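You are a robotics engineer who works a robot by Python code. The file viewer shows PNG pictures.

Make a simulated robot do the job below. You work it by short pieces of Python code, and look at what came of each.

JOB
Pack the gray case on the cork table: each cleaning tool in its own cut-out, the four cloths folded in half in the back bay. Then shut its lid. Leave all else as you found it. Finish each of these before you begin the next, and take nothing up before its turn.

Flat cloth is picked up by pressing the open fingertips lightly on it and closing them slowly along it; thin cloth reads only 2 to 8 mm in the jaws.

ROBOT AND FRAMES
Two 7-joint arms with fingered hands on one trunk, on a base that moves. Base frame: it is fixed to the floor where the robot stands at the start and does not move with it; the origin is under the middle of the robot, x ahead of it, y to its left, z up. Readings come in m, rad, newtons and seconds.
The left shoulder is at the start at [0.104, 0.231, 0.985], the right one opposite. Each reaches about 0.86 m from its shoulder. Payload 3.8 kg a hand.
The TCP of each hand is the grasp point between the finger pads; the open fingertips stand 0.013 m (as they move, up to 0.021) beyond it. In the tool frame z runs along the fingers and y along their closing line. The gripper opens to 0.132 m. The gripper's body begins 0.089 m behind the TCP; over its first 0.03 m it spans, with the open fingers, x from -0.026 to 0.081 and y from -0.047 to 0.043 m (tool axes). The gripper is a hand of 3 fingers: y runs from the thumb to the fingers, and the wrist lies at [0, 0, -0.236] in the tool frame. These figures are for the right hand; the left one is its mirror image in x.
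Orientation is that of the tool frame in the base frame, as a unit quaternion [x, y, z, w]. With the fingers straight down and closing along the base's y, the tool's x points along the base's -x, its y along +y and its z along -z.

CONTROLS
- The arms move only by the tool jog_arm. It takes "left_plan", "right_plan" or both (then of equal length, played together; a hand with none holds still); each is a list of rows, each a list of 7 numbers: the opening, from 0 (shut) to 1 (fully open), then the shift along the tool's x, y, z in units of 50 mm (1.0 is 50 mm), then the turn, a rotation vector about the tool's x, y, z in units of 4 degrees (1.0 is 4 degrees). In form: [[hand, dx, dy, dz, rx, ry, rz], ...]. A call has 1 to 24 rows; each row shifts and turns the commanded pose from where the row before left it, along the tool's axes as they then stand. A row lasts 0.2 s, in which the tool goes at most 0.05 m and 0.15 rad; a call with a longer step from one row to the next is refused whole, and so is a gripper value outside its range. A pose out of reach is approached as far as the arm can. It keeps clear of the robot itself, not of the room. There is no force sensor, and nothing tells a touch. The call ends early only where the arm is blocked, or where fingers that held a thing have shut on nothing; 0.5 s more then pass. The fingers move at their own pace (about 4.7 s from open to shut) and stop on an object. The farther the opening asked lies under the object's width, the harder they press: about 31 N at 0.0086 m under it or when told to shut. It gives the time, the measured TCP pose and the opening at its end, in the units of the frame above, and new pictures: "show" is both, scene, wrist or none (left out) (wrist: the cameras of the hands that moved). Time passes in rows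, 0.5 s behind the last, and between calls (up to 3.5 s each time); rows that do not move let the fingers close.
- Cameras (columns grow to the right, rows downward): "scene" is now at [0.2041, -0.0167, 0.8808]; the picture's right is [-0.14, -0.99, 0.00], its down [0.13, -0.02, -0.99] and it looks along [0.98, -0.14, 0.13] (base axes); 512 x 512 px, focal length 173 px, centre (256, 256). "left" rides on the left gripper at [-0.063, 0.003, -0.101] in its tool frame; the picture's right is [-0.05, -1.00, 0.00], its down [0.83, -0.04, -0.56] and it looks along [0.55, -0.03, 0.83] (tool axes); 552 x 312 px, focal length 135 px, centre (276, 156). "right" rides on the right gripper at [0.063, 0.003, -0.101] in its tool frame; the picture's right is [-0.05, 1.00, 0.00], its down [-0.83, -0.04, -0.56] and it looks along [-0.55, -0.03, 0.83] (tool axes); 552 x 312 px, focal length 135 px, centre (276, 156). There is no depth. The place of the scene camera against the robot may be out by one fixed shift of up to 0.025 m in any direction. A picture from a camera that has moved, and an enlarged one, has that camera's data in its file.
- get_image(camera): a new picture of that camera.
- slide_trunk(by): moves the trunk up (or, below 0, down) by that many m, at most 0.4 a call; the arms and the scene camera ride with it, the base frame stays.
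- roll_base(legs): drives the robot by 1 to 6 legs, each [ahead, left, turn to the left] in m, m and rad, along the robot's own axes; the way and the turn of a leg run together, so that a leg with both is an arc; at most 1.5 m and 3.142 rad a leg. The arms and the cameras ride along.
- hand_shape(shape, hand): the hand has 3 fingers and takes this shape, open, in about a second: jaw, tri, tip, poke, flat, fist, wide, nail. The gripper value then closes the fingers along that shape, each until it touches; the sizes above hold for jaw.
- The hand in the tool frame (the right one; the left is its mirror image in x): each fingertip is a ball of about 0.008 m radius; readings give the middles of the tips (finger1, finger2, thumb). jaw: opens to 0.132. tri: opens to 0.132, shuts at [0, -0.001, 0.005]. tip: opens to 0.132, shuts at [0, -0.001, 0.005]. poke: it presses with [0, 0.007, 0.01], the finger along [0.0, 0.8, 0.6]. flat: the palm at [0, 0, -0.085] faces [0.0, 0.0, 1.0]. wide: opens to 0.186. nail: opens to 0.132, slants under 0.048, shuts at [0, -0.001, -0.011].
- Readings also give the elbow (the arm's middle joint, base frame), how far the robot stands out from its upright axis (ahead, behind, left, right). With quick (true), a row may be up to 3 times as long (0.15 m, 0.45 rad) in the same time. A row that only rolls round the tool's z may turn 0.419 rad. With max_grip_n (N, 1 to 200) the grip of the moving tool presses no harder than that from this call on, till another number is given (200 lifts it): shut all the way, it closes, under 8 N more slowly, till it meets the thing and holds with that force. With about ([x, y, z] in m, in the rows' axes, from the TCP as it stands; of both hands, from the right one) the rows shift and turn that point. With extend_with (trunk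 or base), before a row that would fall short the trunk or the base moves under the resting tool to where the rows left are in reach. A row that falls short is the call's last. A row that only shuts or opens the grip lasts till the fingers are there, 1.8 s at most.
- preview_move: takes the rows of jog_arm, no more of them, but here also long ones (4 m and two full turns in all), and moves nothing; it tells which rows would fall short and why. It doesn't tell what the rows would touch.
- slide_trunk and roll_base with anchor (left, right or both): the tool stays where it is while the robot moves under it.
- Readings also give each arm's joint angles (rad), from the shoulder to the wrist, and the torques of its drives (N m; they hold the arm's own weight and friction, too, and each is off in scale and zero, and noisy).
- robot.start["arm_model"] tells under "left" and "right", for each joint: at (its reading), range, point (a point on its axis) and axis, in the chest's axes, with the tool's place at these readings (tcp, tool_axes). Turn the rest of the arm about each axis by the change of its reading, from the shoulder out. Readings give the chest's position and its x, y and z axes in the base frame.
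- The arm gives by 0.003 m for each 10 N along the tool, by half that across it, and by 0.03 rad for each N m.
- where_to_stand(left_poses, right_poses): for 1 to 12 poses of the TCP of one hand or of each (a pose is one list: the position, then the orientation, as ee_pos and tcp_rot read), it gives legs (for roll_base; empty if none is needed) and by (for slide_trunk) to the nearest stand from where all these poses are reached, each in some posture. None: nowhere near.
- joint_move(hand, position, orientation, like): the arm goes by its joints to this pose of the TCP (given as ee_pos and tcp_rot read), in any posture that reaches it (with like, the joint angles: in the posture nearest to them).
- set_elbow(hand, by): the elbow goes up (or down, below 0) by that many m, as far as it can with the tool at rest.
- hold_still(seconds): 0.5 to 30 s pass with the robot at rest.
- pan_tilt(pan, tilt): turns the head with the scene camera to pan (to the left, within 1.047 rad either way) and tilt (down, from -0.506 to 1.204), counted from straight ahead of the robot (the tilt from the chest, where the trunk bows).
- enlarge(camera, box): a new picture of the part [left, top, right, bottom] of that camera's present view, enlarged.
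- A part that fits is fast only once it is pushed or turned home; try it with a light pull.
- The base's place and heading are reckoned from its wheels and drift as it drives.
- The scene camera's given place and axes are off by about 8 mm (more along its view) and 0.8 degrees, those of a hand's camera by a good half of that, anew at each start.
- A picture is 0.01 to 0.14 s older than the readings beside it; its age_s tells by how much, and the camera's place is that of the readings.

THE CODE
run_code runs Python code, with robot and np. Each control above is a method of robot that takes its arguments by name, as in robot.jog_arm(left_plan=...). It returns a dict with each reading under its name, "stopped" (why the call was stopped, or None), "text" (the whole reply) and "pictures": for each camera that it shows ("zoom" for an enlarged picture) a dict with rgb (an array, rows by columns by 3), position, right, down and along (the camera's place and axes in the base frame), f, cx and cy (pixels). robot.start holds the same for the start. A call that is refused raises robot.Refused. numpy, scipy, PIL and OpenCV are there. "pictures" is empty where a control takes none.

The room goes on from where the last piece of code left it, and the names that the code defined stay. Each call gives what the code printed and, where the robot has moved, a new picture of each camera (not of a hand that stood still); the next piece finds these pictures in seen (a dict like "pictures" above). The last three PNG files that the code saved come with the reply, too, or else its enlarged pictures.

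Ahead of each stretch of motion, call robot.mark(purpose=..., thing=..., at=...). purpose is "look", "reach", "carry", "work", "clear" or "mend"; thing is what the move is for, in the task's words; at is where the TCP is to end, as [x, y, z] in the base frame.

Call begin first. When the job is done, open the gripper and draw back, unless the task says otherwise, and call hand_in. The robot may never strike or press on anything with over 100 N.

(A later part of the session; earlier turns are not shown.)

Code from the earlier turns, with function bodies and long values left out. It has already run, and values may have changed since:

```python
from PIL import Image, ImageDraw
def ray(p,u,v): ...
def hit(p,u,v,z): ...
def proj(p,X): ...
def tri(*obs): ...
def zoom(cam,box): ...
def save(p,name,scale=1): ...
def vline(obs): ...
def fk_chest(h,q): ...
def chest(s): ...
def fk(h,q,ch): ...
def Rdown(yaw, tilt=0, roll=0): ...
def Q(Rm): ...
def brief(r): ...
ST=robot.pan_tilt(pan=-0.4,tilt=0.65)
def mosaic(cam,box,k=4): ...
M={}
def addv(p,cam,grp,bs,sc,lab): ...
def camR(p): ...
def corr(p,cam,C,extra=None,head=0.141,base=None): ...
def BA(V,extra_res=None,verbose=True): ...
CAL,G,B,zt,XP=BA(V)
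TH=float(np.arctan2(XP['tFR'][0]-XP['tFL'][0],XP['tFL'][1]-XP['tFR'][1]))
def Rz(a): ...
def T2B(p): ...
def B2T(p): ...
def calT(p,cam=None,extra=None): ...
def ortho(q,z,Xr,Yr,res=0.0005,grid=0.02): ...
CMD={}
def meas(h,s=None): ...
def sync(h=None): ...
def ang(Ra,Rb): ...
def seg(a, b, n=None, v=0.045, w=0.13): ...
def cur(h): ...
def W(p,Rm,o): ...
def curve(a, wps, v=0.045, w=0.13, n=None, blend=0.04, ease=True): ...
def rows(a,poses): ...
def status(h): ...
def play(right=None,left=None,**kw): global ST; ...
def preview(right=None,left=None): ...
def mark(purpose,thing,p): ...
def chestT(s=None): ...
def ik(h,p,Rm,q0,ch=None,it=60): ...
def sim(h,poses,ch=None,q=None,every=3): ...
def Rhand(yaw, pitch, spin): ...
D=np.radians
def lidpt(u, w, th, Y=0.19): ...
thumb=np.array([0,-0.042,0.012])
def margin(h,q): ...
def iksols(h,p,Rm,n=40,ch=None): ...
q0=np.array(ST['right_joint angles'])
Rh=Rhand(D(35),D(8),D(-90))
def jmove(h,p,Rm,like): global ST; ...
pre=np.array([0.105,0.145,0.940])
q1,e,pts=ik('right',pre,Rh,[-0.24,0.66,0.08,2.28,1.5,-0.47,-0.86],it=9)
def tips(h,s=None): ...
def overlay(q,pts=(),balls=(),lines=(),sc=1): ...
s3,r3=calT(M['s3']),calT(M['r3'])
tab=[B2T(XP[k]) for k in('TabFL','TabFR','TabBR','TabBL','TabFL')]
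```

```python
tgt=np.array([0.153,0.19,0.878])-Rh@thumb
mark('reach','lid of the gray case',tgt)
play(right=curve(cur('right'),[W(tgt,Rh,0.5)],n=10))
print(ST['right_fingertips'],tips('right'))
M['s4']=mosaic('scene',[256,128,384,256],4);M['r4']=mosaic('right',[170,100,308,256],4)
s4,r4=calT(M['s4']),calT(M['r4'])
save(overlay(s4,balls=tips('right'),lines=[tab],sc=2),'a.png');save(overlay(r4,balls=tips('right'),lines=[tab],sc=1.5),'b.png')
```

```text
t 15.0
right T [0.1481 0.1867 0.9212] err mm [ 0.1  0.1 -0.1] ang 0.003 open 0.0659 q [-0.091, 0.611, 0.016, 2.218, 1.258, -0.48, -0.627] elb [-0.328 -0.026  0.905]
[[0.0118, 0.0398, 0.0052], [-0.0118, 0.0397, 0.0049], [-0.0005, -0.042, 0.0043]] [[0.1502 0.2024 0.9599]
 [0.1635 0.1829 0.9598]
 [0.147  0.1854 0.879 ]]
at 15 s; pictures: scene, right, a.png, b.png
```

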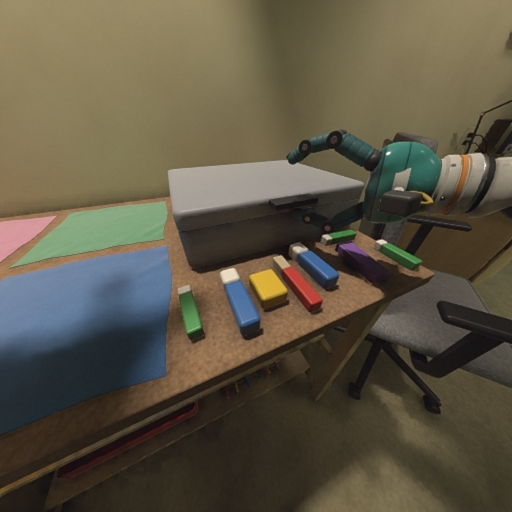

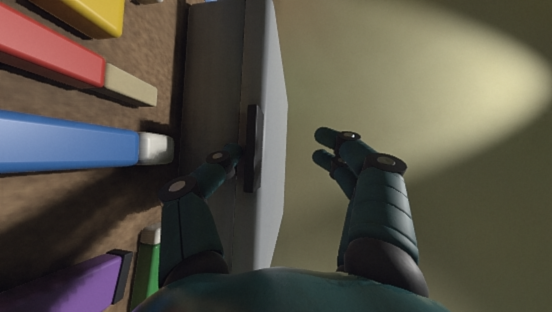

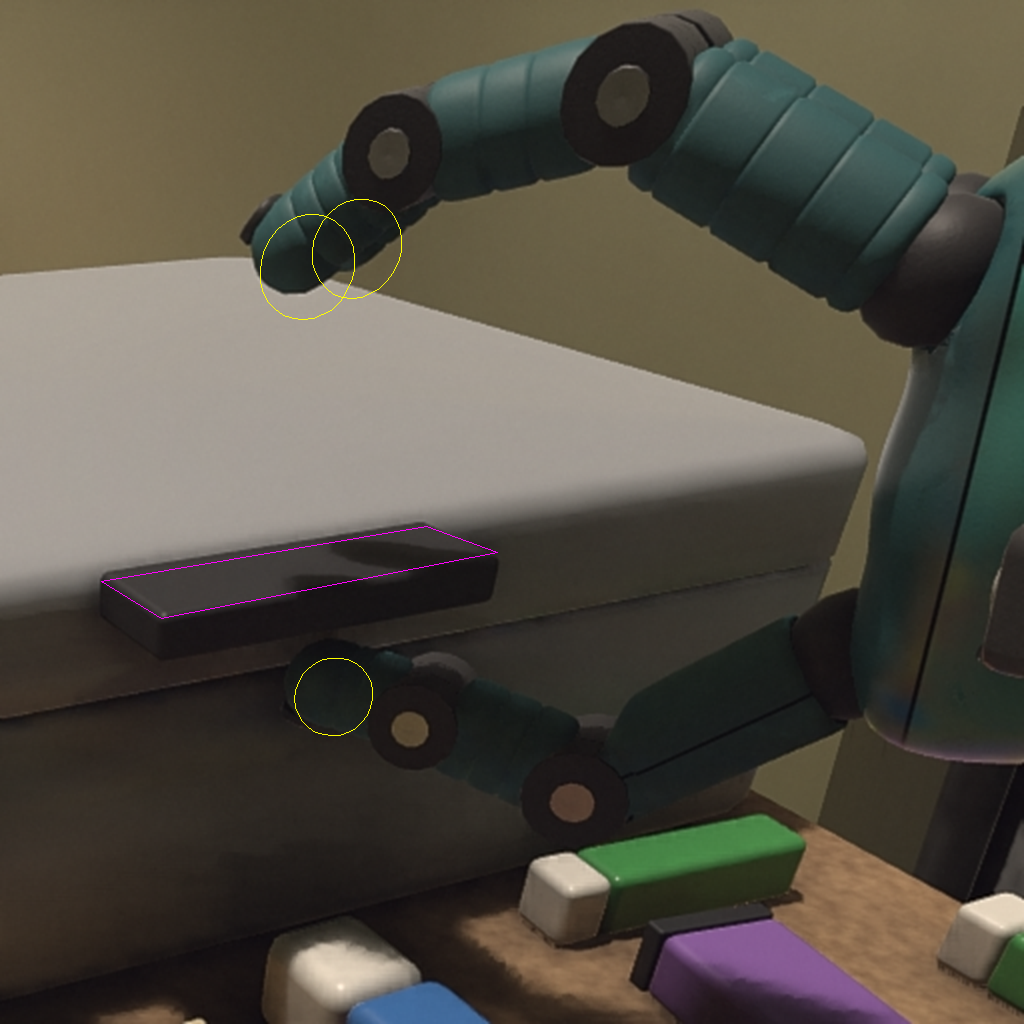

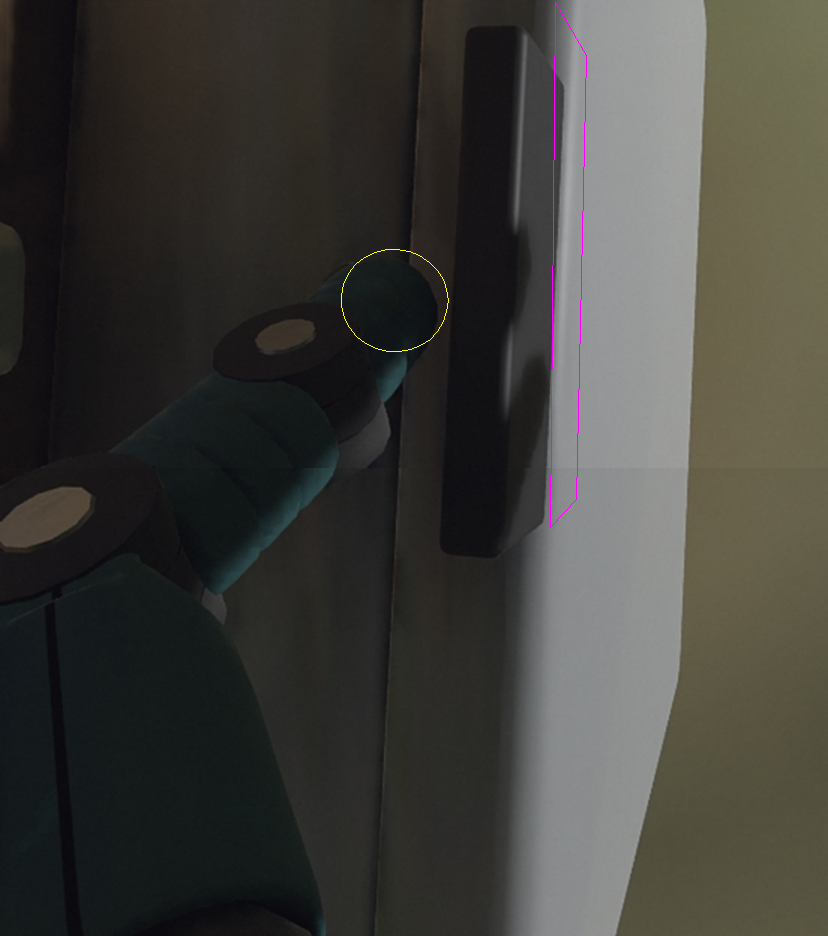

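```python
thumb=np.array([0,-0.042,0.0045]);off=np.array([0.002,0,0.004])
def Rarc(t):
    f=np.clip((np.degrees(t)-20)/70,0,1);return Rhand(D(35-27*f),D(8+16*f),D(-90))
def arcpose(t,u=0.3225,w=0.011): return W(lidpt(u,w,t)-off-Rarc(t)@thumb,Rarc(t),0.5)
path=[arcpose(0,w=0.008)]+[arcpose(D(t)) for t in (0.7,2,4,7,11,15)]
mark('work','lid of the gray case',path[-1][0])
play(right=path);print(ST['right_fingertips'],ST['right_joint torques'])
M['s5']=mosaic('scene',[128,64,384,320],4);s5=calT(M['s5'])
def lidlines(t): return [[lidpt(0.311,0,t,0.02),lidpt(0.311,0,t,0.365)],[lidpt(0.30,0,t,0.375),lidpt(0.01,0,t,0.375)],[lidpt(0.336,0.03,t,0.152),lidpt(0.336,0.03,t,0.231)]]
save(overlay(s5,balls=tips('right'),lines=lidlines(D(15))+lidlines(0)[:2]),'a.png')
```

```text
t 16.9
right T [0.1716 0.1902 1.0036] err mm [ 2.1 -0.6 -3.7] ang 0.006 open 0.0685 q [0.079, 0.609, 0.14, 2.334, 1.073, -0.728, -0.278] elb [-0.272 -0.028  0.9  ]
[[0.0117, 0.041, 0.0055], [-0.012, 0.0418, 0.0044], [-0.0001, -0.0455, 0.004]] [11.92, 5.54, 7.66, 9.91, 1.11, 3.15, 0.24]
at 17 s; pictures: scene, right, a.png
```

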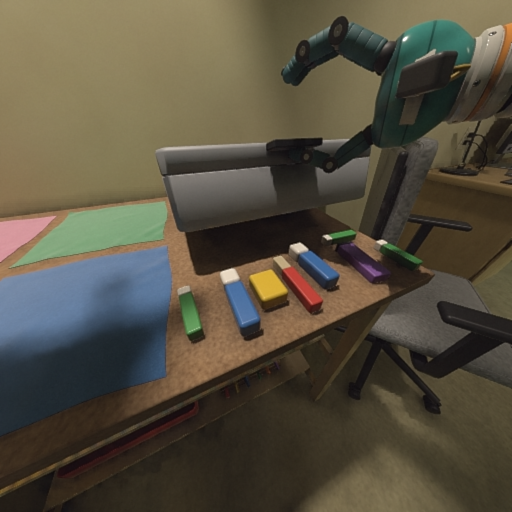

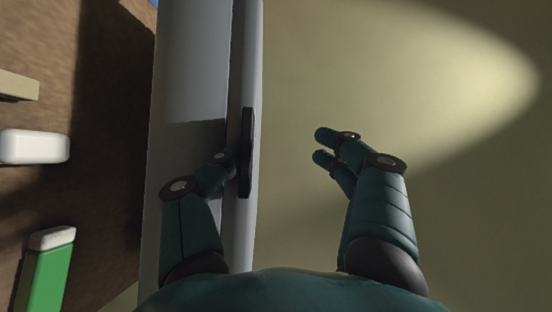

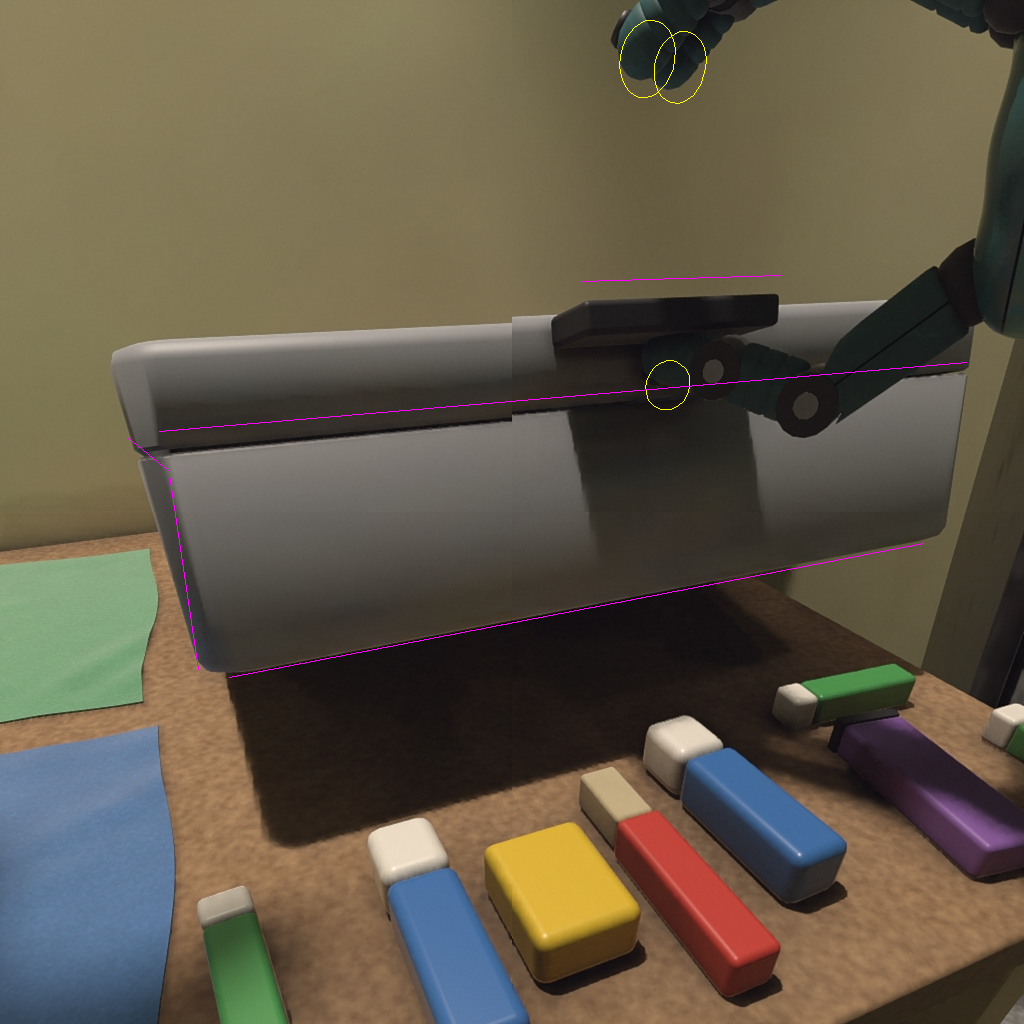

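```python
ST5=ST
M['s5b']=mosaic('scene',[140,135,225,240],6);M['s5c']=mosaic('scene',[255,125,385,210],6)
M['r5']=mosaic('right',[130,60,314,260],4);M['l5']=mosaic('left',[260,0,552,156],4)
def bright(a,g=0.6): return (255*(a/255.)**g).astype(np.uint8)
a=np.zeros((630,510+780,3),np.uint8);a[:630,:510]=M['s5b']['rgb'];a[:510,510:]=M['s5c']['rgb']
save(bright(a),'a.png');save(bright(M['r5']['rgb']),'b.png');save(M['l5'],'c.png')
```

```text
at 17 s; pictures: a.png, b.png, c.png
```

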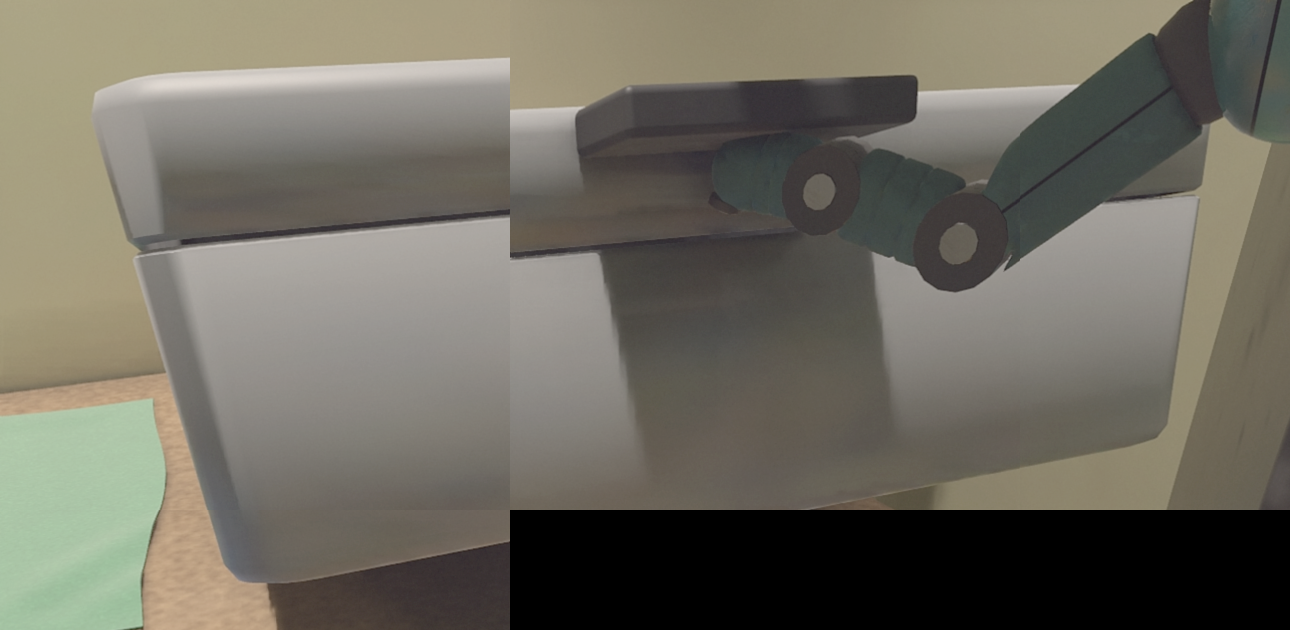

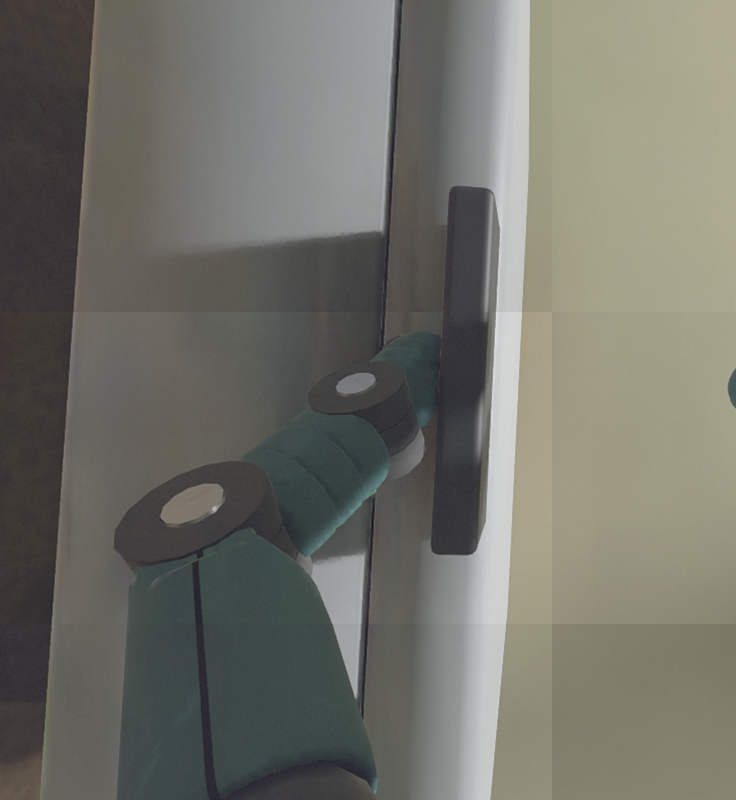

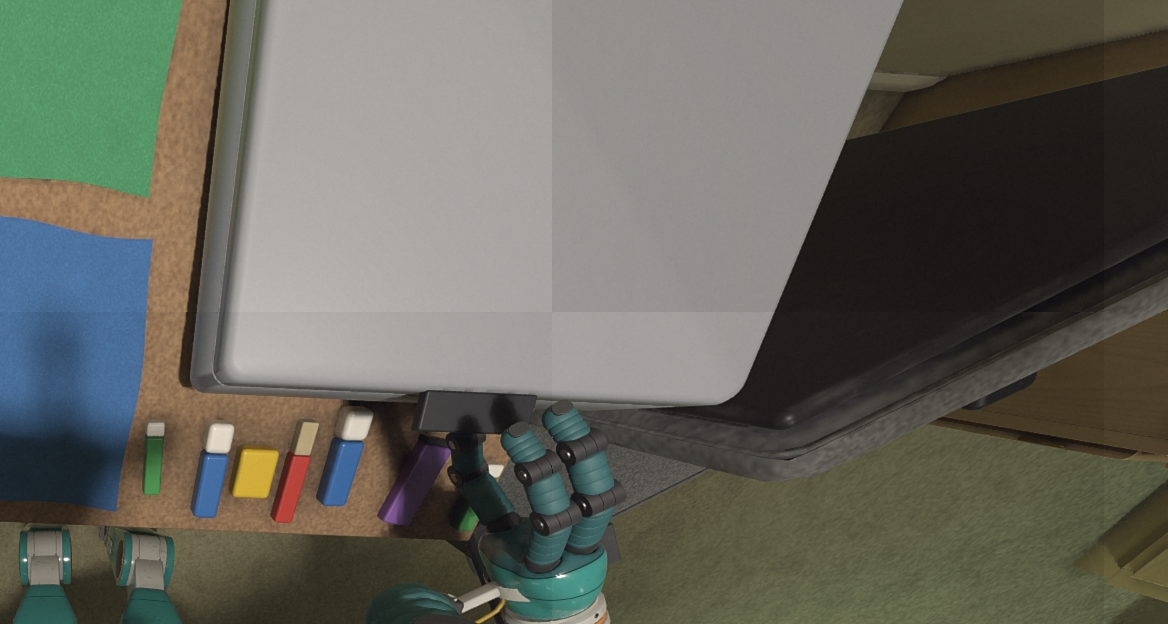

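```python
path=[arcpose(D(t)) for t in (13.5,11,8,5.5,3.5,2,1,0.3)]+[arcpose(0,w=0.008)]
mark('mend','gray case',path[-1][0])
play(right=path);print(ST['right_fingertips'],ST['right_joint torques'])
M['s6']=mosaic('scene',[128,128,384,320],4);s6=calT(M['s6'])
M['l6']=mosaic('left',[260,0,552,156],4);l6=calT(M['l6'],extra=G['l2'])
save(overlay(s6,balls=tips('right'),lines=lidlines(0)),'a.png')
save(ortho(l6,0.902,(0.1,0.3),(-0.04,0.42),0.0004),'b.png')
# load at the thumb from the change of the joint torques
_,_,pts,axs=fk('right',ST5['right_joint angles'],chestT(ST5));tp=tips('right',ST5)[2]
print('Jz',np.cross(axs,tp-pts)[:,2],'Jx',np.cross(axs,tp-pts)[:,0]);print(np.array(ST5['right_joint torques'])-ST['right_joint torques'])
```

```text
t 19.7
right T [0.154  0.1902 0.9226] err mm [-1.6 -0.6  1.4] ang 0.008 open 0.0621 q [-0.066, 0.6, 0.01, 2.211, 1.223, -0.497, -0.59] elb [-0.32  -0.023  0.901]
[[0.0117, 0.041, 0.0055], [-0.012, 0.0418, 0.0044], [0.0005, -0.0377, 0.0047]] [7.84, 4.42, 6.11, 5.56, -0.04, 1.84, 0.11]
Jz [ 0.4187 -0.0201  0.2478  0.3496  0.0427  0.2221  0.0002] Jx [ 0.2089  0.0003  0.1416 -0.1719 -0.096   0.1012 -0.0264]
[4.08 1.12 1.55 4.35 1.15 1.31 0.13]
at 20 s; pictures: scene, right, a.png, b.png
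```

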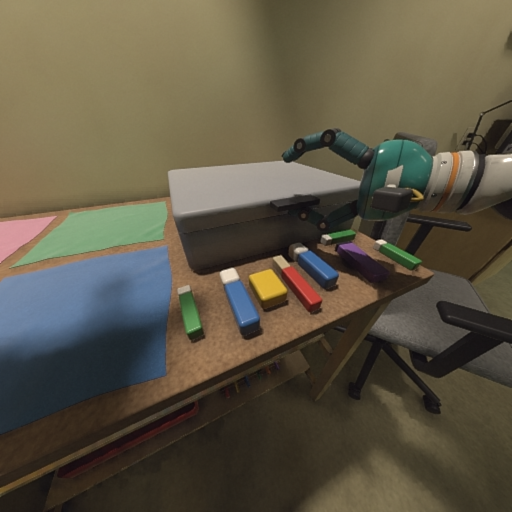

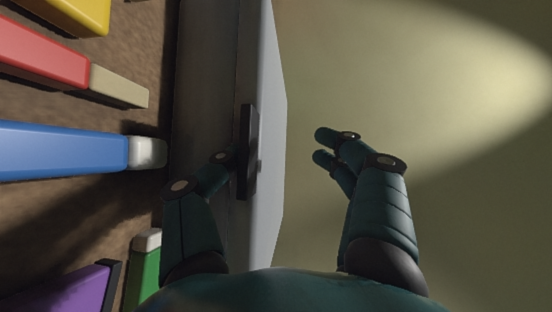

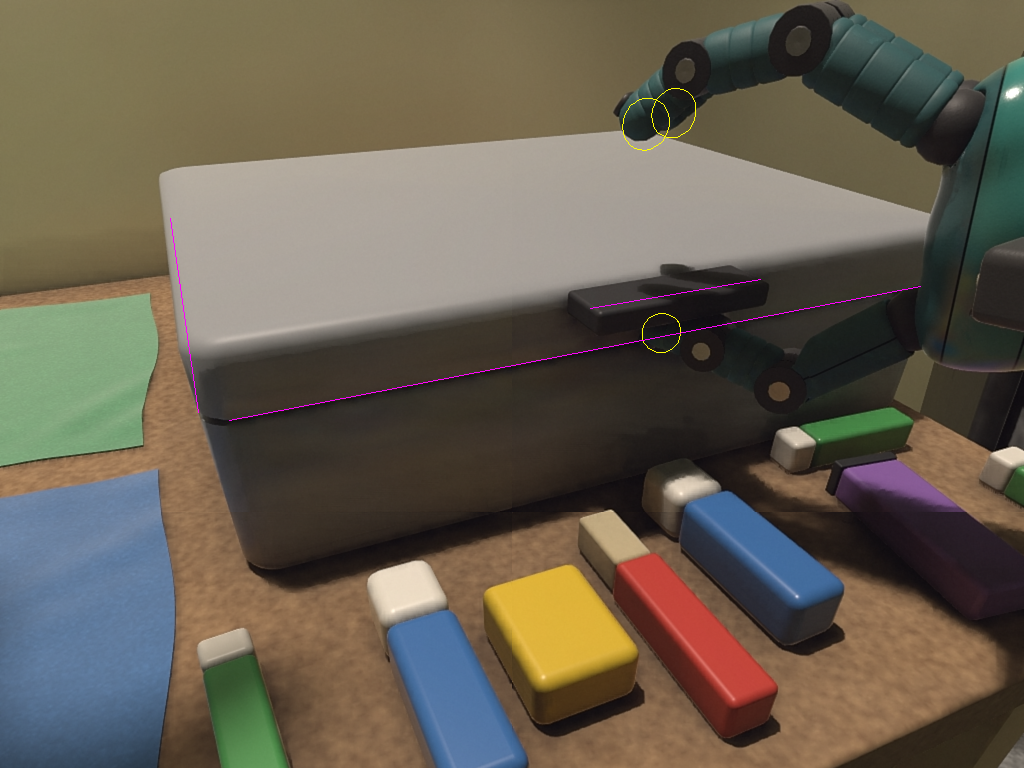

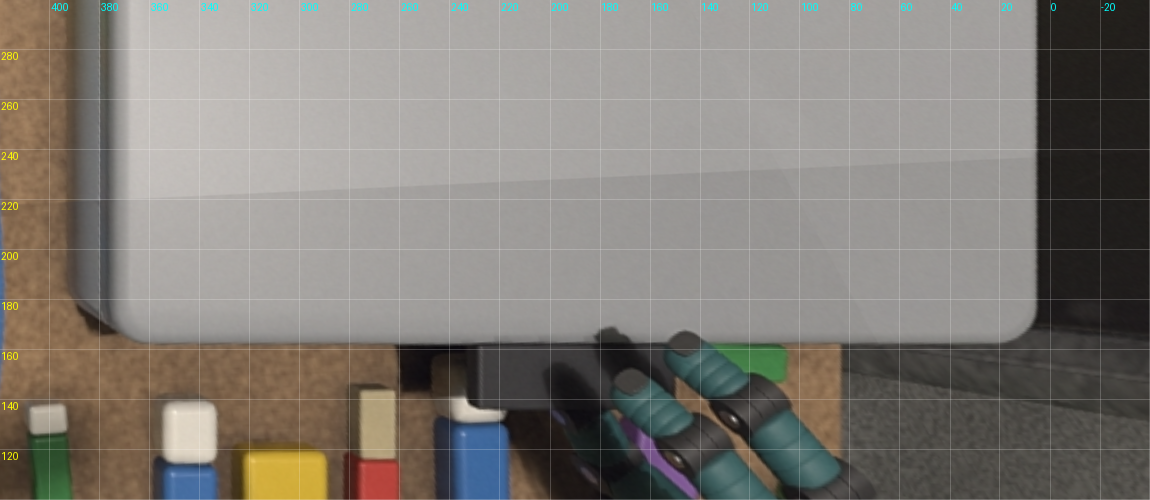

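```python
qL0=np.array(ST['left_joint angles']);print(qL0,CMD['left'])
for spin,tl in((-90,np.array([0,-0.075,0.004])),(90,np.array([0.0,0.074,0.005]))):
    RL=Rhand(D(-62),D(8),D(spin))
    pL=np.array([0.150,0.245,0.862])-RL@tl
    sols=iksols('left',pL,RL,40);sols.sort(key=lambda s:s[1][3][2]);print('spin',spin,pL)
    for q,pts in sols: print(q.round(2),'elb',pts[3].round(2),'wr',pts[5].round(2),'m %.2f'%margin('left',q),'d %.2f'%np.abs(q-qL0).max())
```

```text
[ 2.304  0.756 -1.258  1.086 -1.119  2.016 -0.599] (array([0.183 , 0.4797, 1.2829]), array([[-1.    ,  0.0045,  0.0032],
       [ 0.0045,  0.9999, -0.0103],
       [-0.0033, -0.0103, -0.9999]]))
spin -90 [0.153  0.2393 0.9368]
[ 0.35 -0.19 -0.37  1.88  0.73 -0.89 -0.76] elb [-0.21  0.56  0.86] wr [0.04 0.45 0.97] m 0.21 d 2.91
[ 0.35 -0.19 -0.37  1.88  0.73 -0.89 -0.76] elb [-0.21  0.56  0.86] wr [0.04 0.45 0.97] m 0.21 d 2.91
[ 0.35 -0.19 -0.37  1.88  0.73 -0.89 -0.76] elb [-0.21  0.56  0.86] wr [0.04 0.45 0.97] m 0.21 d 2.91
[ 0.34 -0.21 -0.36  1.88 -2.41  0.91  2.36] elb [-0.21  0.56  0.86] wr [0.04 0.45 0.97] m 0.19 d 2.96
[ 0.33 -0.22 -0.35  1.88 -2.41  0.92  2.35] elb [-0.21  0.56  0.86] wr [0.04 0.45 0.97] m 0.18 d 2.95
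[ 0.33 -0.22 -0.35  1.88 -2.41  0.92  2.35] elb [-0.21  0.55  0.86] wr [0.04 0.45 0.97] m 0.18 d 2.94
[ 0.33 -0.23 -0.35  1.88  0.73 -0.92 -0.8 ] elb [-0.21  0.55  0.86] wr [0.04 0.45 0.97] m 0.18 d 2.93
[ 0.51  0.12 -0.6   1.89  0.68 -0.65 -0.35] elb [-0.15  0.65  0.86] wr [0.04 0.45 0.97] m 0.52 d 2.66
[ 0.77  0.41 -0.92  1.9  -2.85  0.43 -2.74] elb [-0.07  0.72  0.92] wr [0.04 0.45 0.97] m 0.01 d 2.14
[ 0.79  0.42 -0.94  1.9   0.25 -0.43  0.46] elb [-0.06  0.72  0.92] wr [0.04 0.45 0.97] m 0.61 d 2.44
[ 0.82  0.45 -0.99  1.9   0.17 -0.42  0.59] elb [-0.05  0.73  0.93] wr [0.04 0.45 0.97] m 0.61 d 2.43
[ 0.84  0.46 -1.    1.9   0.14 -0.41  0.63] elb [-0.05  0.73  0.93] wr [0.04 0.45 0.97] m 0.61 d 2.43
[ 0.94  0.52 -1.11  1.91 -0.07 -0.41  0.95] elb [-0.03  0.74  0.96] wr [0.04 0.45 0.97] m 0.61 d 2.43
[ 1.11  0.58 -1.31  1.91  2.76  0.46 -1.72] elb [0.01 0.74 1.  ] wr [0.04 0.45 0.97] m 0.11 d 3.87
[ 1.15  0.6  -1.36  1.91 -0.45 -0.48  1.52] elb [0.02 0.74 1.02] wr [0.04 0.45 0.97] m 0.60 d 2.49
[ 1.16  0.6  -1.37  1.91  2.68  0.48 -1.6 ] elb [0.02 0.74 1.02] wr [0.04 0.45 0.97] m 0.18 d 3.80
[ 1.18  0.6  -1.39  1.91  2.66  0.49 -1.57] elb [0.02 0.74 1.02] wr [0.04 0.45 0.97] m 0.20 d 3.78
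[ 1.21  0.61 -1.42  1.91  2.63  0.5  -1.51] elb [0.02 0.74 1.03] wr [0.04 0.45 0.97] m 0.23 d 3.75
[ 1.24  0.61 -1.46  1.91 -0.55 -0.53  1.71] elb [0.03 0.74 1.04] wr [0.04 0.45 0.97] m 0.60 d 2.54
[ 1.57  0.59 -1.83  1.91  2.41  0.74 -0.95] elb [0.07 0.7  1.12] wr [0.04 0.45 0.97] m 0.46 d 3.53
[ 1.59  0.58 -1.85  1.91 -0.74 -0.76  2.21] elb [0.07 0.7  1.13] wr [0.04 0.45 0.97] m 0.60 d 2.81
[ 1.74  0.52 -2.02  1.91 -0.76 -0.88  2.39] elb [0.08 0.67 1.17] wr [0.04 0.45 0.97] m 0.55 d 2.99
spin 90 [0.1525 0.2403 0.936 ]
[ 0.4  -0.07 -0.46  1.88  0.73 -0.8   2.52] elb [-0.19  0.6   0.85] wr [0.04 0.45 0.97] m 0.33 d 3.12
[ 0.41 -0.05 -0.47  1.88 -2.41  0.78 -0.59] elb [-0.18  0.61  0.85] wr [0.04 0.45 0.97] m 0.36 d 1.90
[ 0.36 -0.15 -0.4   1.88 -2.41  0.86 -0.72] elb [-0.2   0.58  0.85] wr [0.04 0.45 0.97] m 0.26 d 1.94
[ 0.36 -0.15 -0.4   1.88 -2.41  0.86 -0.72] elb [-0.2   0.58  0.85] wr [0.04 0.45 0.97] m 0.25 d 1.94
[ 0.35 -0.18 -0.38  1.88 -2.41  0.88 -0.75] elb [-0.21  0.57  0.85] wr [0.04 0.45 0.97] m 0.22 d 1.96
[ 0.33 -0.22 -0.35  1.88  0.73 -0.91  2.35] elb [-0.21  0.56  0.86] wr [0.04 0.45 0.97] m 0.18 d 2.95
[ 0.49  0.1  -0.59  1.89 -2.45  0.66 -0.39] elb [-0.15  0.65  0.86] wr [0.04 0.45 0.97] m 0.41 d 1.81
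[ 0.51  0.13 -0.62  1.89 -2.47  0.63 -0.33] elb [-0.14  0.65  0.86] wr [0.04 0.45 0.97] m 0.39 d 1.79
[ 0.68  0.34 -0.83  1.9  -2.7   0.47  0.15] elb [-0.09  0.71  0.9 ] wr [0.04 0.45 0.97] m 0.17 d 1.62
[ 0.69  0.35 -0.83  1.9  -2.71  0.47  0.17] elb [-0.09  0.71  0.9 ] wr [0.04 0.45 0.97] m 0.15 d 1.61
[ 0.74  0.39 -0.89  1.9  -2.79  0.44  0.31] elb [-0.07  0.72  0.91] wr [0.04 0.45 0.97] m 0.07 d 1.67
[ 0.76  0.41 -0.92  1.9   0.29 -0.43 -2.75] elb [-0.07  0.72  0.91] wr [0.04 0.45 0.97] m 0.26 d 2.45
[ 0.76  0.41 -0.92  1.9   0.29 -0.43 -2.74] elb [-0.07  0.72  0.91] wr [0.04 0.45 0.97] m 0.26 d 2.45
[ 0.78  0.42 -0.94  1.9   0.25 -0.43 -2.68] elb [-0.06  0.72  0.92] wr [0.04 0.45 0.97] m 0.32 d 2.44
[ 0.84  0.47 -1.01  1.91  0.13 -0.41 -2.49] elb [-0.05  0.73  0.93] wr [0.04 0.45 0.97] m 0.51 d 2.43
[ 0.89  0.49 -1.06  1.91  0.02 -0.41 -2.34] elb [-0.04  0.73  0.95] wr [0.04 0.45 0.97] m 0.61 d 2.42
[ 0.96  0.53 -1.15  1.91 -0.13 -0.41 -2.11] elb [-0.02  0.74  0.96] wr [0.04 0.45 0.97] m 0.60 d 2.43
[ 1.01  0.55 -1.2   1.91 -0.23 -0.42 -1.97] elb [-0.01  0.74  0.98] wr [0.04 0.45 0.97] m 0.60 d 2.44
[ 1.22  0.61 -1.44  1.91 -0.54 -0.51 -1.47] elb [0.03 0.74 1.03] wr [0.04 0.45 0.97] m 0.60 d 2.53
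[ 1.23  0.61 -1.45  1.91  2.6   0.52  1.69] elb [0.03 0.74 1.04] wr [0.04 0.45 0.97] m 0.26 d 3.72
[ 1.32  0.62 -1.55  1.91  2.52  0.57  1.84] elb [0.04 0.73 1.06] wr [0.04 0.45 0.97] m 0.34 d 3.64
[ 1.94  0.38 -2.26  1.9  -0.73 -1.07 -0.51] elb [0.07 0.61 1.22] wr [0.04 0.45 0.97] m 0.30 d 3.09
[ 2.02  0.31 -2.35  1.9  -0.7  -1.15 -0.41] elb [0.07 0.58 1.24] wr [0.04 0.45 0.97] m 0.21 d 3.16
[ 2.04  0.29 -2.37  1.9  -0.7  -1.16 -0.39] elb [0.07 0.57 1.24] wr [0.04 0.45 0.97] m 0.19 d 3.18
at 20 s; pictures: none, as the robot has not moved
```

```python
RL=Rhand(D(-62),D(8),D(-90));tlL=np.array([0,-0.075,0.004])
preL=np.array([0.115,0.285,0.885])-RL@tlL
qL1,e,pts=ik('left',preL,RL,[1.0,0.6,-1.25,2.0,-0.3,-0.45,1.2],it=9);print(qL1,e,preL)
for t in np.linspace(0,1,11):
    p,Rm,pts,_=fk('left',qL0+(qL1-qL0)*t,chestT());print(p.round(3),'thumb',(p+Rm@tlL).round(3),'fing',(p+Rm@[0,0.074,0.004]).round(2),'cam',(p+Rm@[-0.075,0,-0.1]).round(2),'elb',pts[3].round(2),'wr',pts[5].round(2))
p,Rm=meas('right');print('right cam',p+Rm@[0.075,0,-0.1], 'head',calT(seen['scene'],'scene')['position'])
```

```text
[ 1.0004  0.7009 -1.2248  2.1349 -0.2442 -0.514   1.2224] 1.912406262900452e-06 [0.118  0.2793 0.9598]
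[0.182 0.48  1.283] thumb [0.182 0.405 1.28 ] fing [0.18 0.55 1.28] cam [0.26 0.48 1.38] elb [0.01 0.68 1.38] wr [0.18 0.48 1.52]
[0.191 0.425 1.219] thumb [0.2   0.351 1.23 ] fing [0.18 0.5  1.2 ] cam [0.27 0.45 1.31] elb [0.03 0.69 1.34] wr [0.2  0.47 1.45]
[0.184 0.371 1.165] thumb [0.205 0.303 1.188] fing [0.16 0.44 1.14] cam [0.27 0.43 1.24] elb [0.05 0.7  1.3 ] wr [0.22 0.47 1.38]
[0.167 0.324 1.125] thumb [0.204 0.265 1.154] fing [0.13 0.38 1.09] cam [0.25 0.4  1.17] elb [0.06 0.71 1.26] wr [0.22 0.46 1.31]
[0.147 0.284 1.099] thumb [0.201 0.238 1.125] fing [0.09 0.32 1.07] cam [0.22 0.38 1.11] elb [0.06 0.72 1.22] wr [0.21 0.46 1.24]
[0.131 0.255 1.083] thumb [0.198 0.224 1.097] fing [0.06 0.28 1.07] cam [0.18 0.37 1.06] elb [0.06 0.73 1.18] wr [0.19 0.46 1.18]
[0.122 0.238 1.071] thumb [0.195 0.222 1.064] fing [0.05 0.25 1.08] cam [0.14 0.35 1.02] elb [0.06 0.74 1.14] wr [0.16 0.46 1.13]
[0.121 0.232 1.057] thumb [0.189 0.228 1.026] fing [0.05 0.23 1.09] cam [0.09 0.34 1.  ] elb [0.05 0.75 1.1 ] wr [0.13 0.47 1.08]
[0.124 0.238 1.035] thumb [0.176 0.243 0.981] fing [0.07 0.23 1.09] cam [0.06 0.33 0.99] elb [0.03 0.76 1.06] wr [0.09 0.47 1.04]
[0.125 0.254 1.003] thumb [0.151 0.262 0.933] fing [0.1  0.24 1.07] cam [0.03 0.33 0.98] elb [0.01 0.77 1.03] wr [0.05 0.48 1.01]
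[0.118 0.279 0.96 ] thumb [0.115 0.285 0.885] fing [0.12 0.27 1.03] cam [0.01 0.33 0.97] elb [-0.02  0.78  1.  ] wr [0.01 0.49 0.99]
right cam [0.03   0.1948 0.9375] head [-0.0769  0.3576  1.0026]
at 20 s; pictures: none, as the robot has not moved
```

```python
mark('reach','gray case (to steady its base)',preL)
jmove('left',preL,RL,qL1)
print(ST['left_joint torques'],ST['right_joint torques'])
```

```text
t 23.7 None
left T [0.1175 0.2792 0.9596] err mm [-0.5 -0.1 -0.2] ang 0.007 open 0.1318 q [1.065, 0.719, -1.295, 2.138, -0.328, -0.541, 1.347] elb [-0.006  0.783  1.012]
[15.35, 1.93, 6.37, 2.8, -0.64, 0.25, -0.09] [5.96, 4.58, 5.77, 4.84, -0.05, 1.54, 0.07]
at 24 s; pictures: scene, right, left
```

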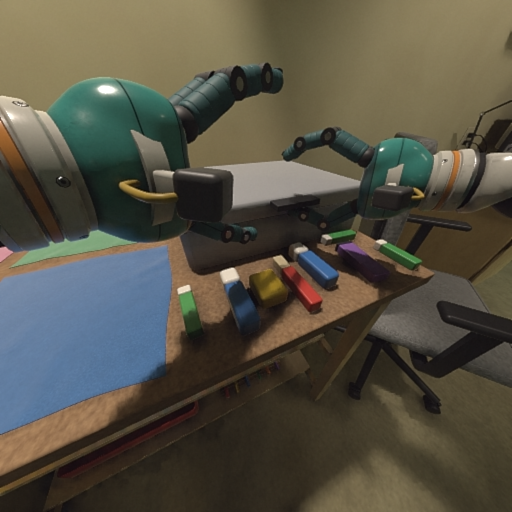

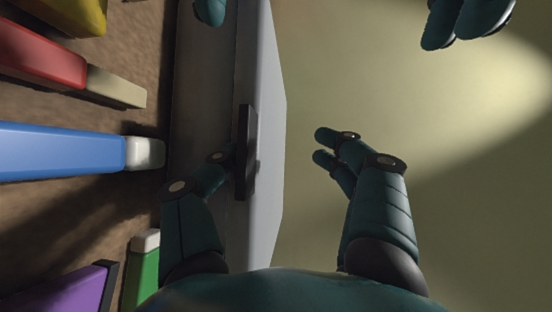

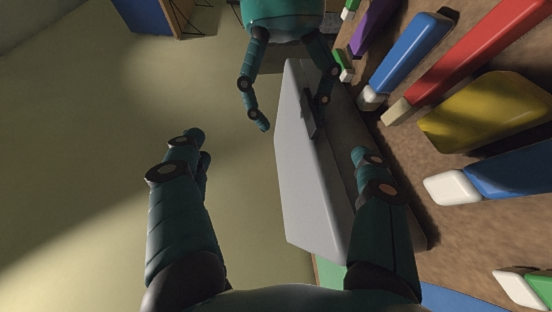

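```python
pR=np.array([0.149,0.19,0.8825])-Rh@np.array([0,-0.014,0.0045])
pL=np.array([0.149,0.218,0.858])-RL@tlL
print(pR,pL)
a=cur('right');pr=seg(a,W(pR,Rh,0.0),n=10)+[W(pR,Rh,0.0)]*3
pl=curve(cur('left'),[W(pL+[-0.015,0.02,0],RL,1.0),W(pL,RL,1.0)],n=13,blend=0.03)
mark('reach','lid tab and base of the gray case',pR)
play(right=pr,left=pl,max_grip_n=200)
print(ST['left_joint torques'],ST['right_joint torques'],ST['right_fingertips'],tips('left')[2]);ST7=ST
M['r7']=mosaic('right',[170,60,308,216],4);M['l7']=mosaic('left',[270,60,408,216],4);M['s7']=mosaic('scene',[240,150,368,278],4)
a=np.zeros((624,1104,3),np.uint8);a[:,:552]=overlay(calT(M['r7']),balls=tips('left'));a[:,552:]=overlay(calT(M['l7']),balls=tips('left'))
save(bright(a),'a.png');save(bright(overlay(calT(M['s7']),balls=tips('left'),sc=2)),'b.png')
```

```text
[0.1469 0.1886 0.897 ] [0.152  0.2123 0.9328]
t 26.8
right T [0.1477 0.1885 0.8988] err mm [ 0.7 -0.1  1.8] ang 0.003 open 0.0058 q [-0.103, 0.623, -0.04, 2.162, 1.344, -0.407, -0.749] elb [-0.331 -0.027  0.907]
left T [0.1524 0.2122 0.9329] err mm [ 0.3 -0.   0.1] ang 0.006 open 0.1318 q [1.103, 0.494, -1.297, 1.847, -0.354, -0.471, 1.356] elb [0.01  0.715 0.992]
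[18.04, 1.15, 7.12, 3.41, -0.41, 0.12, -0.01] [0.53, 4.95, 3.65, 3.54, 0.24, 0.14, 0.16] [[0.0117, 0.0096, 0.0047], [-0.0122, 0.0093, 0.0044], [-0.0005, -0.0127, 0.0025]] [0.15   0.2177 0.8578]
at 27 s; pictures: scene, right, left, a.png, b.png
```

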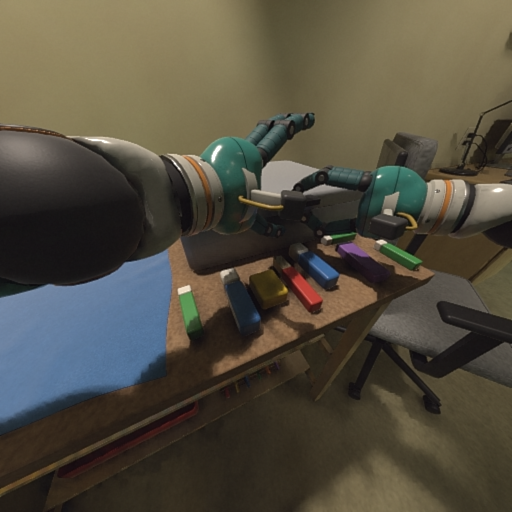

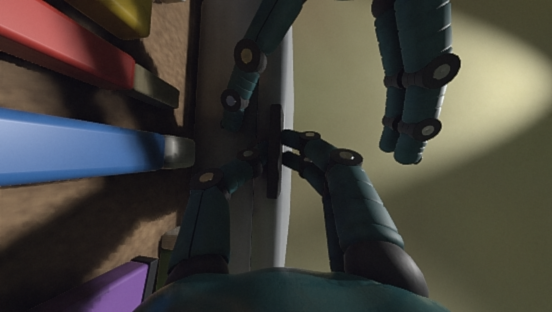

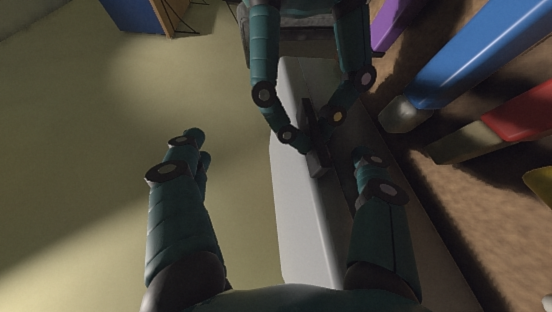

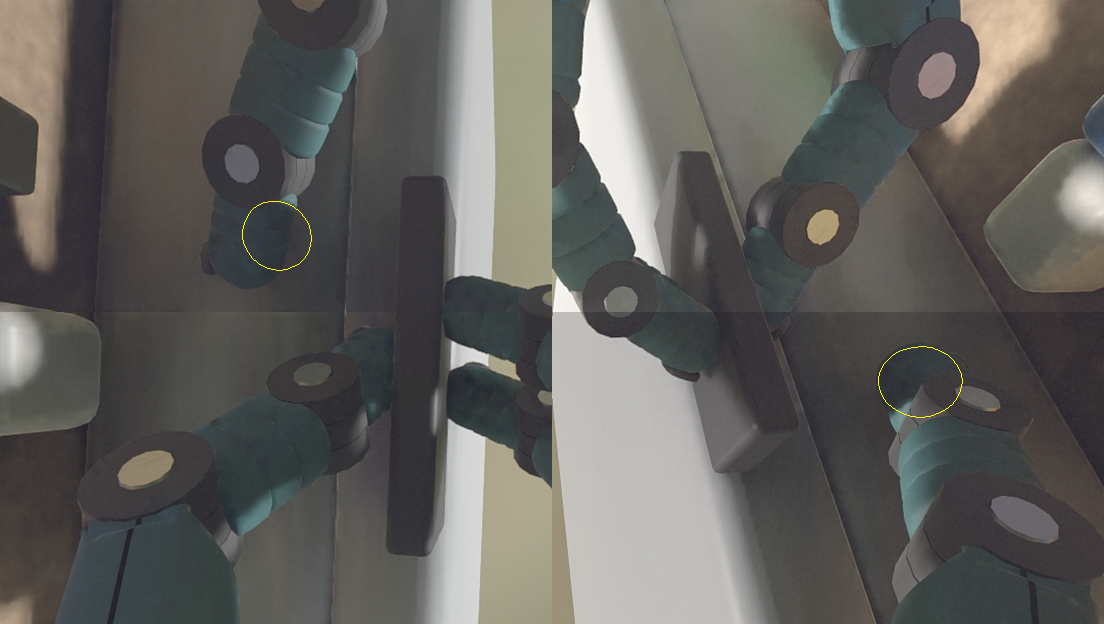

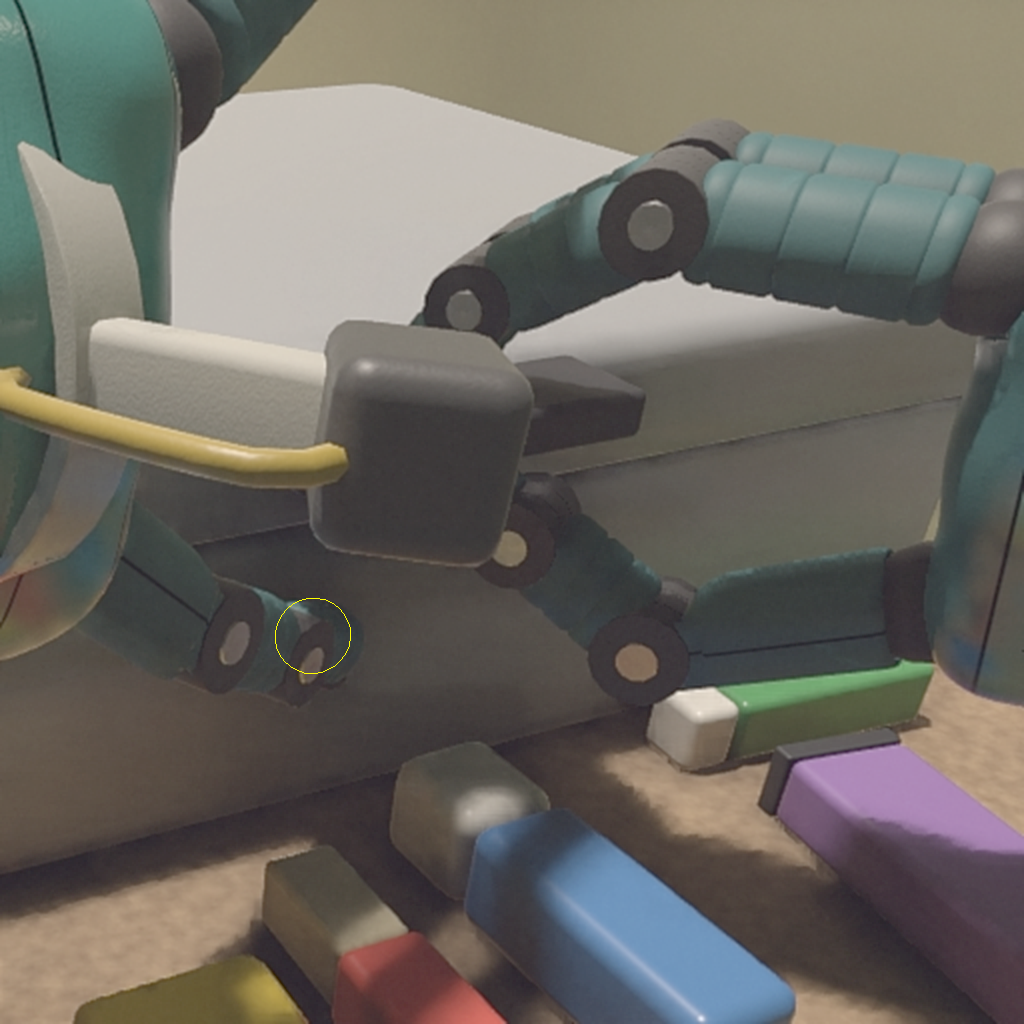

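```python
def force(h,s,s0,pt):
    _,_,pts,axs=fk(h,s[h+'_joint angles'],chestT(s));J=np.cross(axs,pt-pts)
    return np.linalg.lstsq(J,np.array(s[h+'_joint torques'])-s0[h+'_joint torques'],rcond=None)[0]
pR1=pR+[-0.002,0,0.005];pL1=pL+[0.014,0,-0.003]
mark('work','base of the gray case',pL1)
play(right=seg(cur('right'),W(pR1,Rh,0.0),n=4),left=seg(cur('left'),W(pL1,RL,1.0),n=4))
print('F left',force('left',ST,ST7,tips('left')[2]),'F right',force('right',ST,ST7,meas('right')[0]),ST['left_fingertips'],ST['right_fingertips'])
```

```text
t 28.0
right T [0.1474 0.1885 0.9003] err mm [ 2.4 -0.1 -1.7] ang 0.005 open 0.0058 q [-0.103, 0.62, -0.033, 2.171, 1.318, -0.417, -0.723] elb [-0.331 -0.027  0.906]
left T [0.1627 0.2118 0.9313] err mm [-3.3 -0.4  1.5] ang 0.016 open 0.1318 q [1.119, 0.496, -1.29, 1.81, -0.33, -0.431, 1.367] elb [0.012 0.714 0.996]
F left [ 6.1608 -1.6242 -2.8375] F right [-6.3739  0.3101  8.5704] [[-0.0126, 0.0741, 0.0045], [0.0119, 0.0739, 0.0056], [0.0005, -0.0759, 0.0039]] [[0.0126, 0.0074, 0.0049], [-0.0124, 0.0062, 0.0062], [-0.0006, -0.0142, 0.0039]]
at 28 s; pictures: scene, left
```

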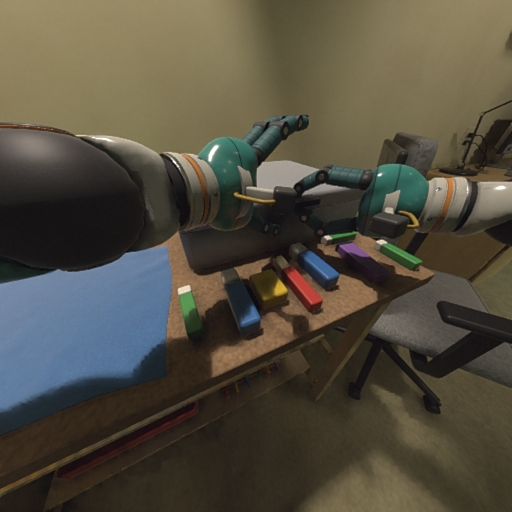

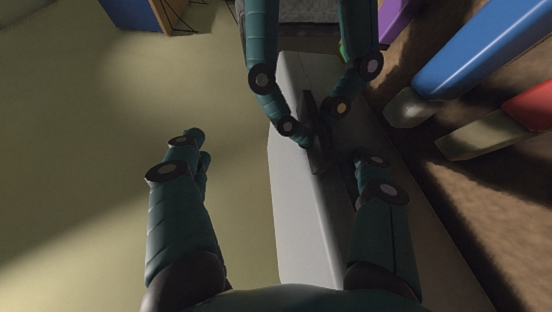

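```python
pR2=pR1+[-0.005,0,0.014];pL2=pL1+[0.008,0,-0.012]
mark('work','lid of the gray case',pR2)
play(right=seg(cur('right'),W(pR1+[-0.003,0,0.003],Rh,0.0),n=2)+seg(W(pR1+[-0.003,0,0.003],Rh,0.0),W(pR2,Rh,0.0),n=4),left=seg(cur('left'),W(pL1+[0.005,0,-0.003],RL,1.0),n=2)+seg(W(pL1+[0.005,0,-0.003],RL,1.0),W(pL2,RL,1.0),n=4))
print('F left',force('left',ST,ST7,tips('left')[2]),'F right',force('right',ST,ST7,meas('right')[0]),ST['left_fingertips'],ST['right_fingertips'])
M['s8']=mosaic('scene',[160,150,368,300],4);M['r8']=mosaic('right',[170,60,308,216],4)
save(bright(M['s8']['rgb']),'a.png');save(bright(M['r8']['rgb']),'b.png')
```

```text
t 29.7
right T [0.1473 0.1872 0.915 ] err mm [ 7.4 -1.4 -1. ] ang 0.007 open 0.0045 q [-0.101, 0.614, -0.005, 2.21, 1.262, -0.449, -0.646] elb [-0.331 -0.026  0.906]
left T [0.1658 0.2096 0.9202] err mm [-8.2 -2.7  2.4] ang 0.045 open 0.1312 q [1.105, 0.482, -1.285, 1.77, -0.326, -0.389, 1.375] elb [0.01  0.71  0.991]
F left [15.3478 -3.9972 -7.2673] F right [-25.8191  -1.5626   7.8416] [[-0.0126, 0.0741, 0.0045], [0.0119, 0.0739, 0.0056], [-0.0001, -0.0739, 0.0047]] [[0.0126, 0.0066, 0.0066], [-0.0118, 0.006, 0.0056], [-0.0006, -0.0142, 0.0039]]
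at 30 s; pictures: scene, right, left, a.png, b.png
```

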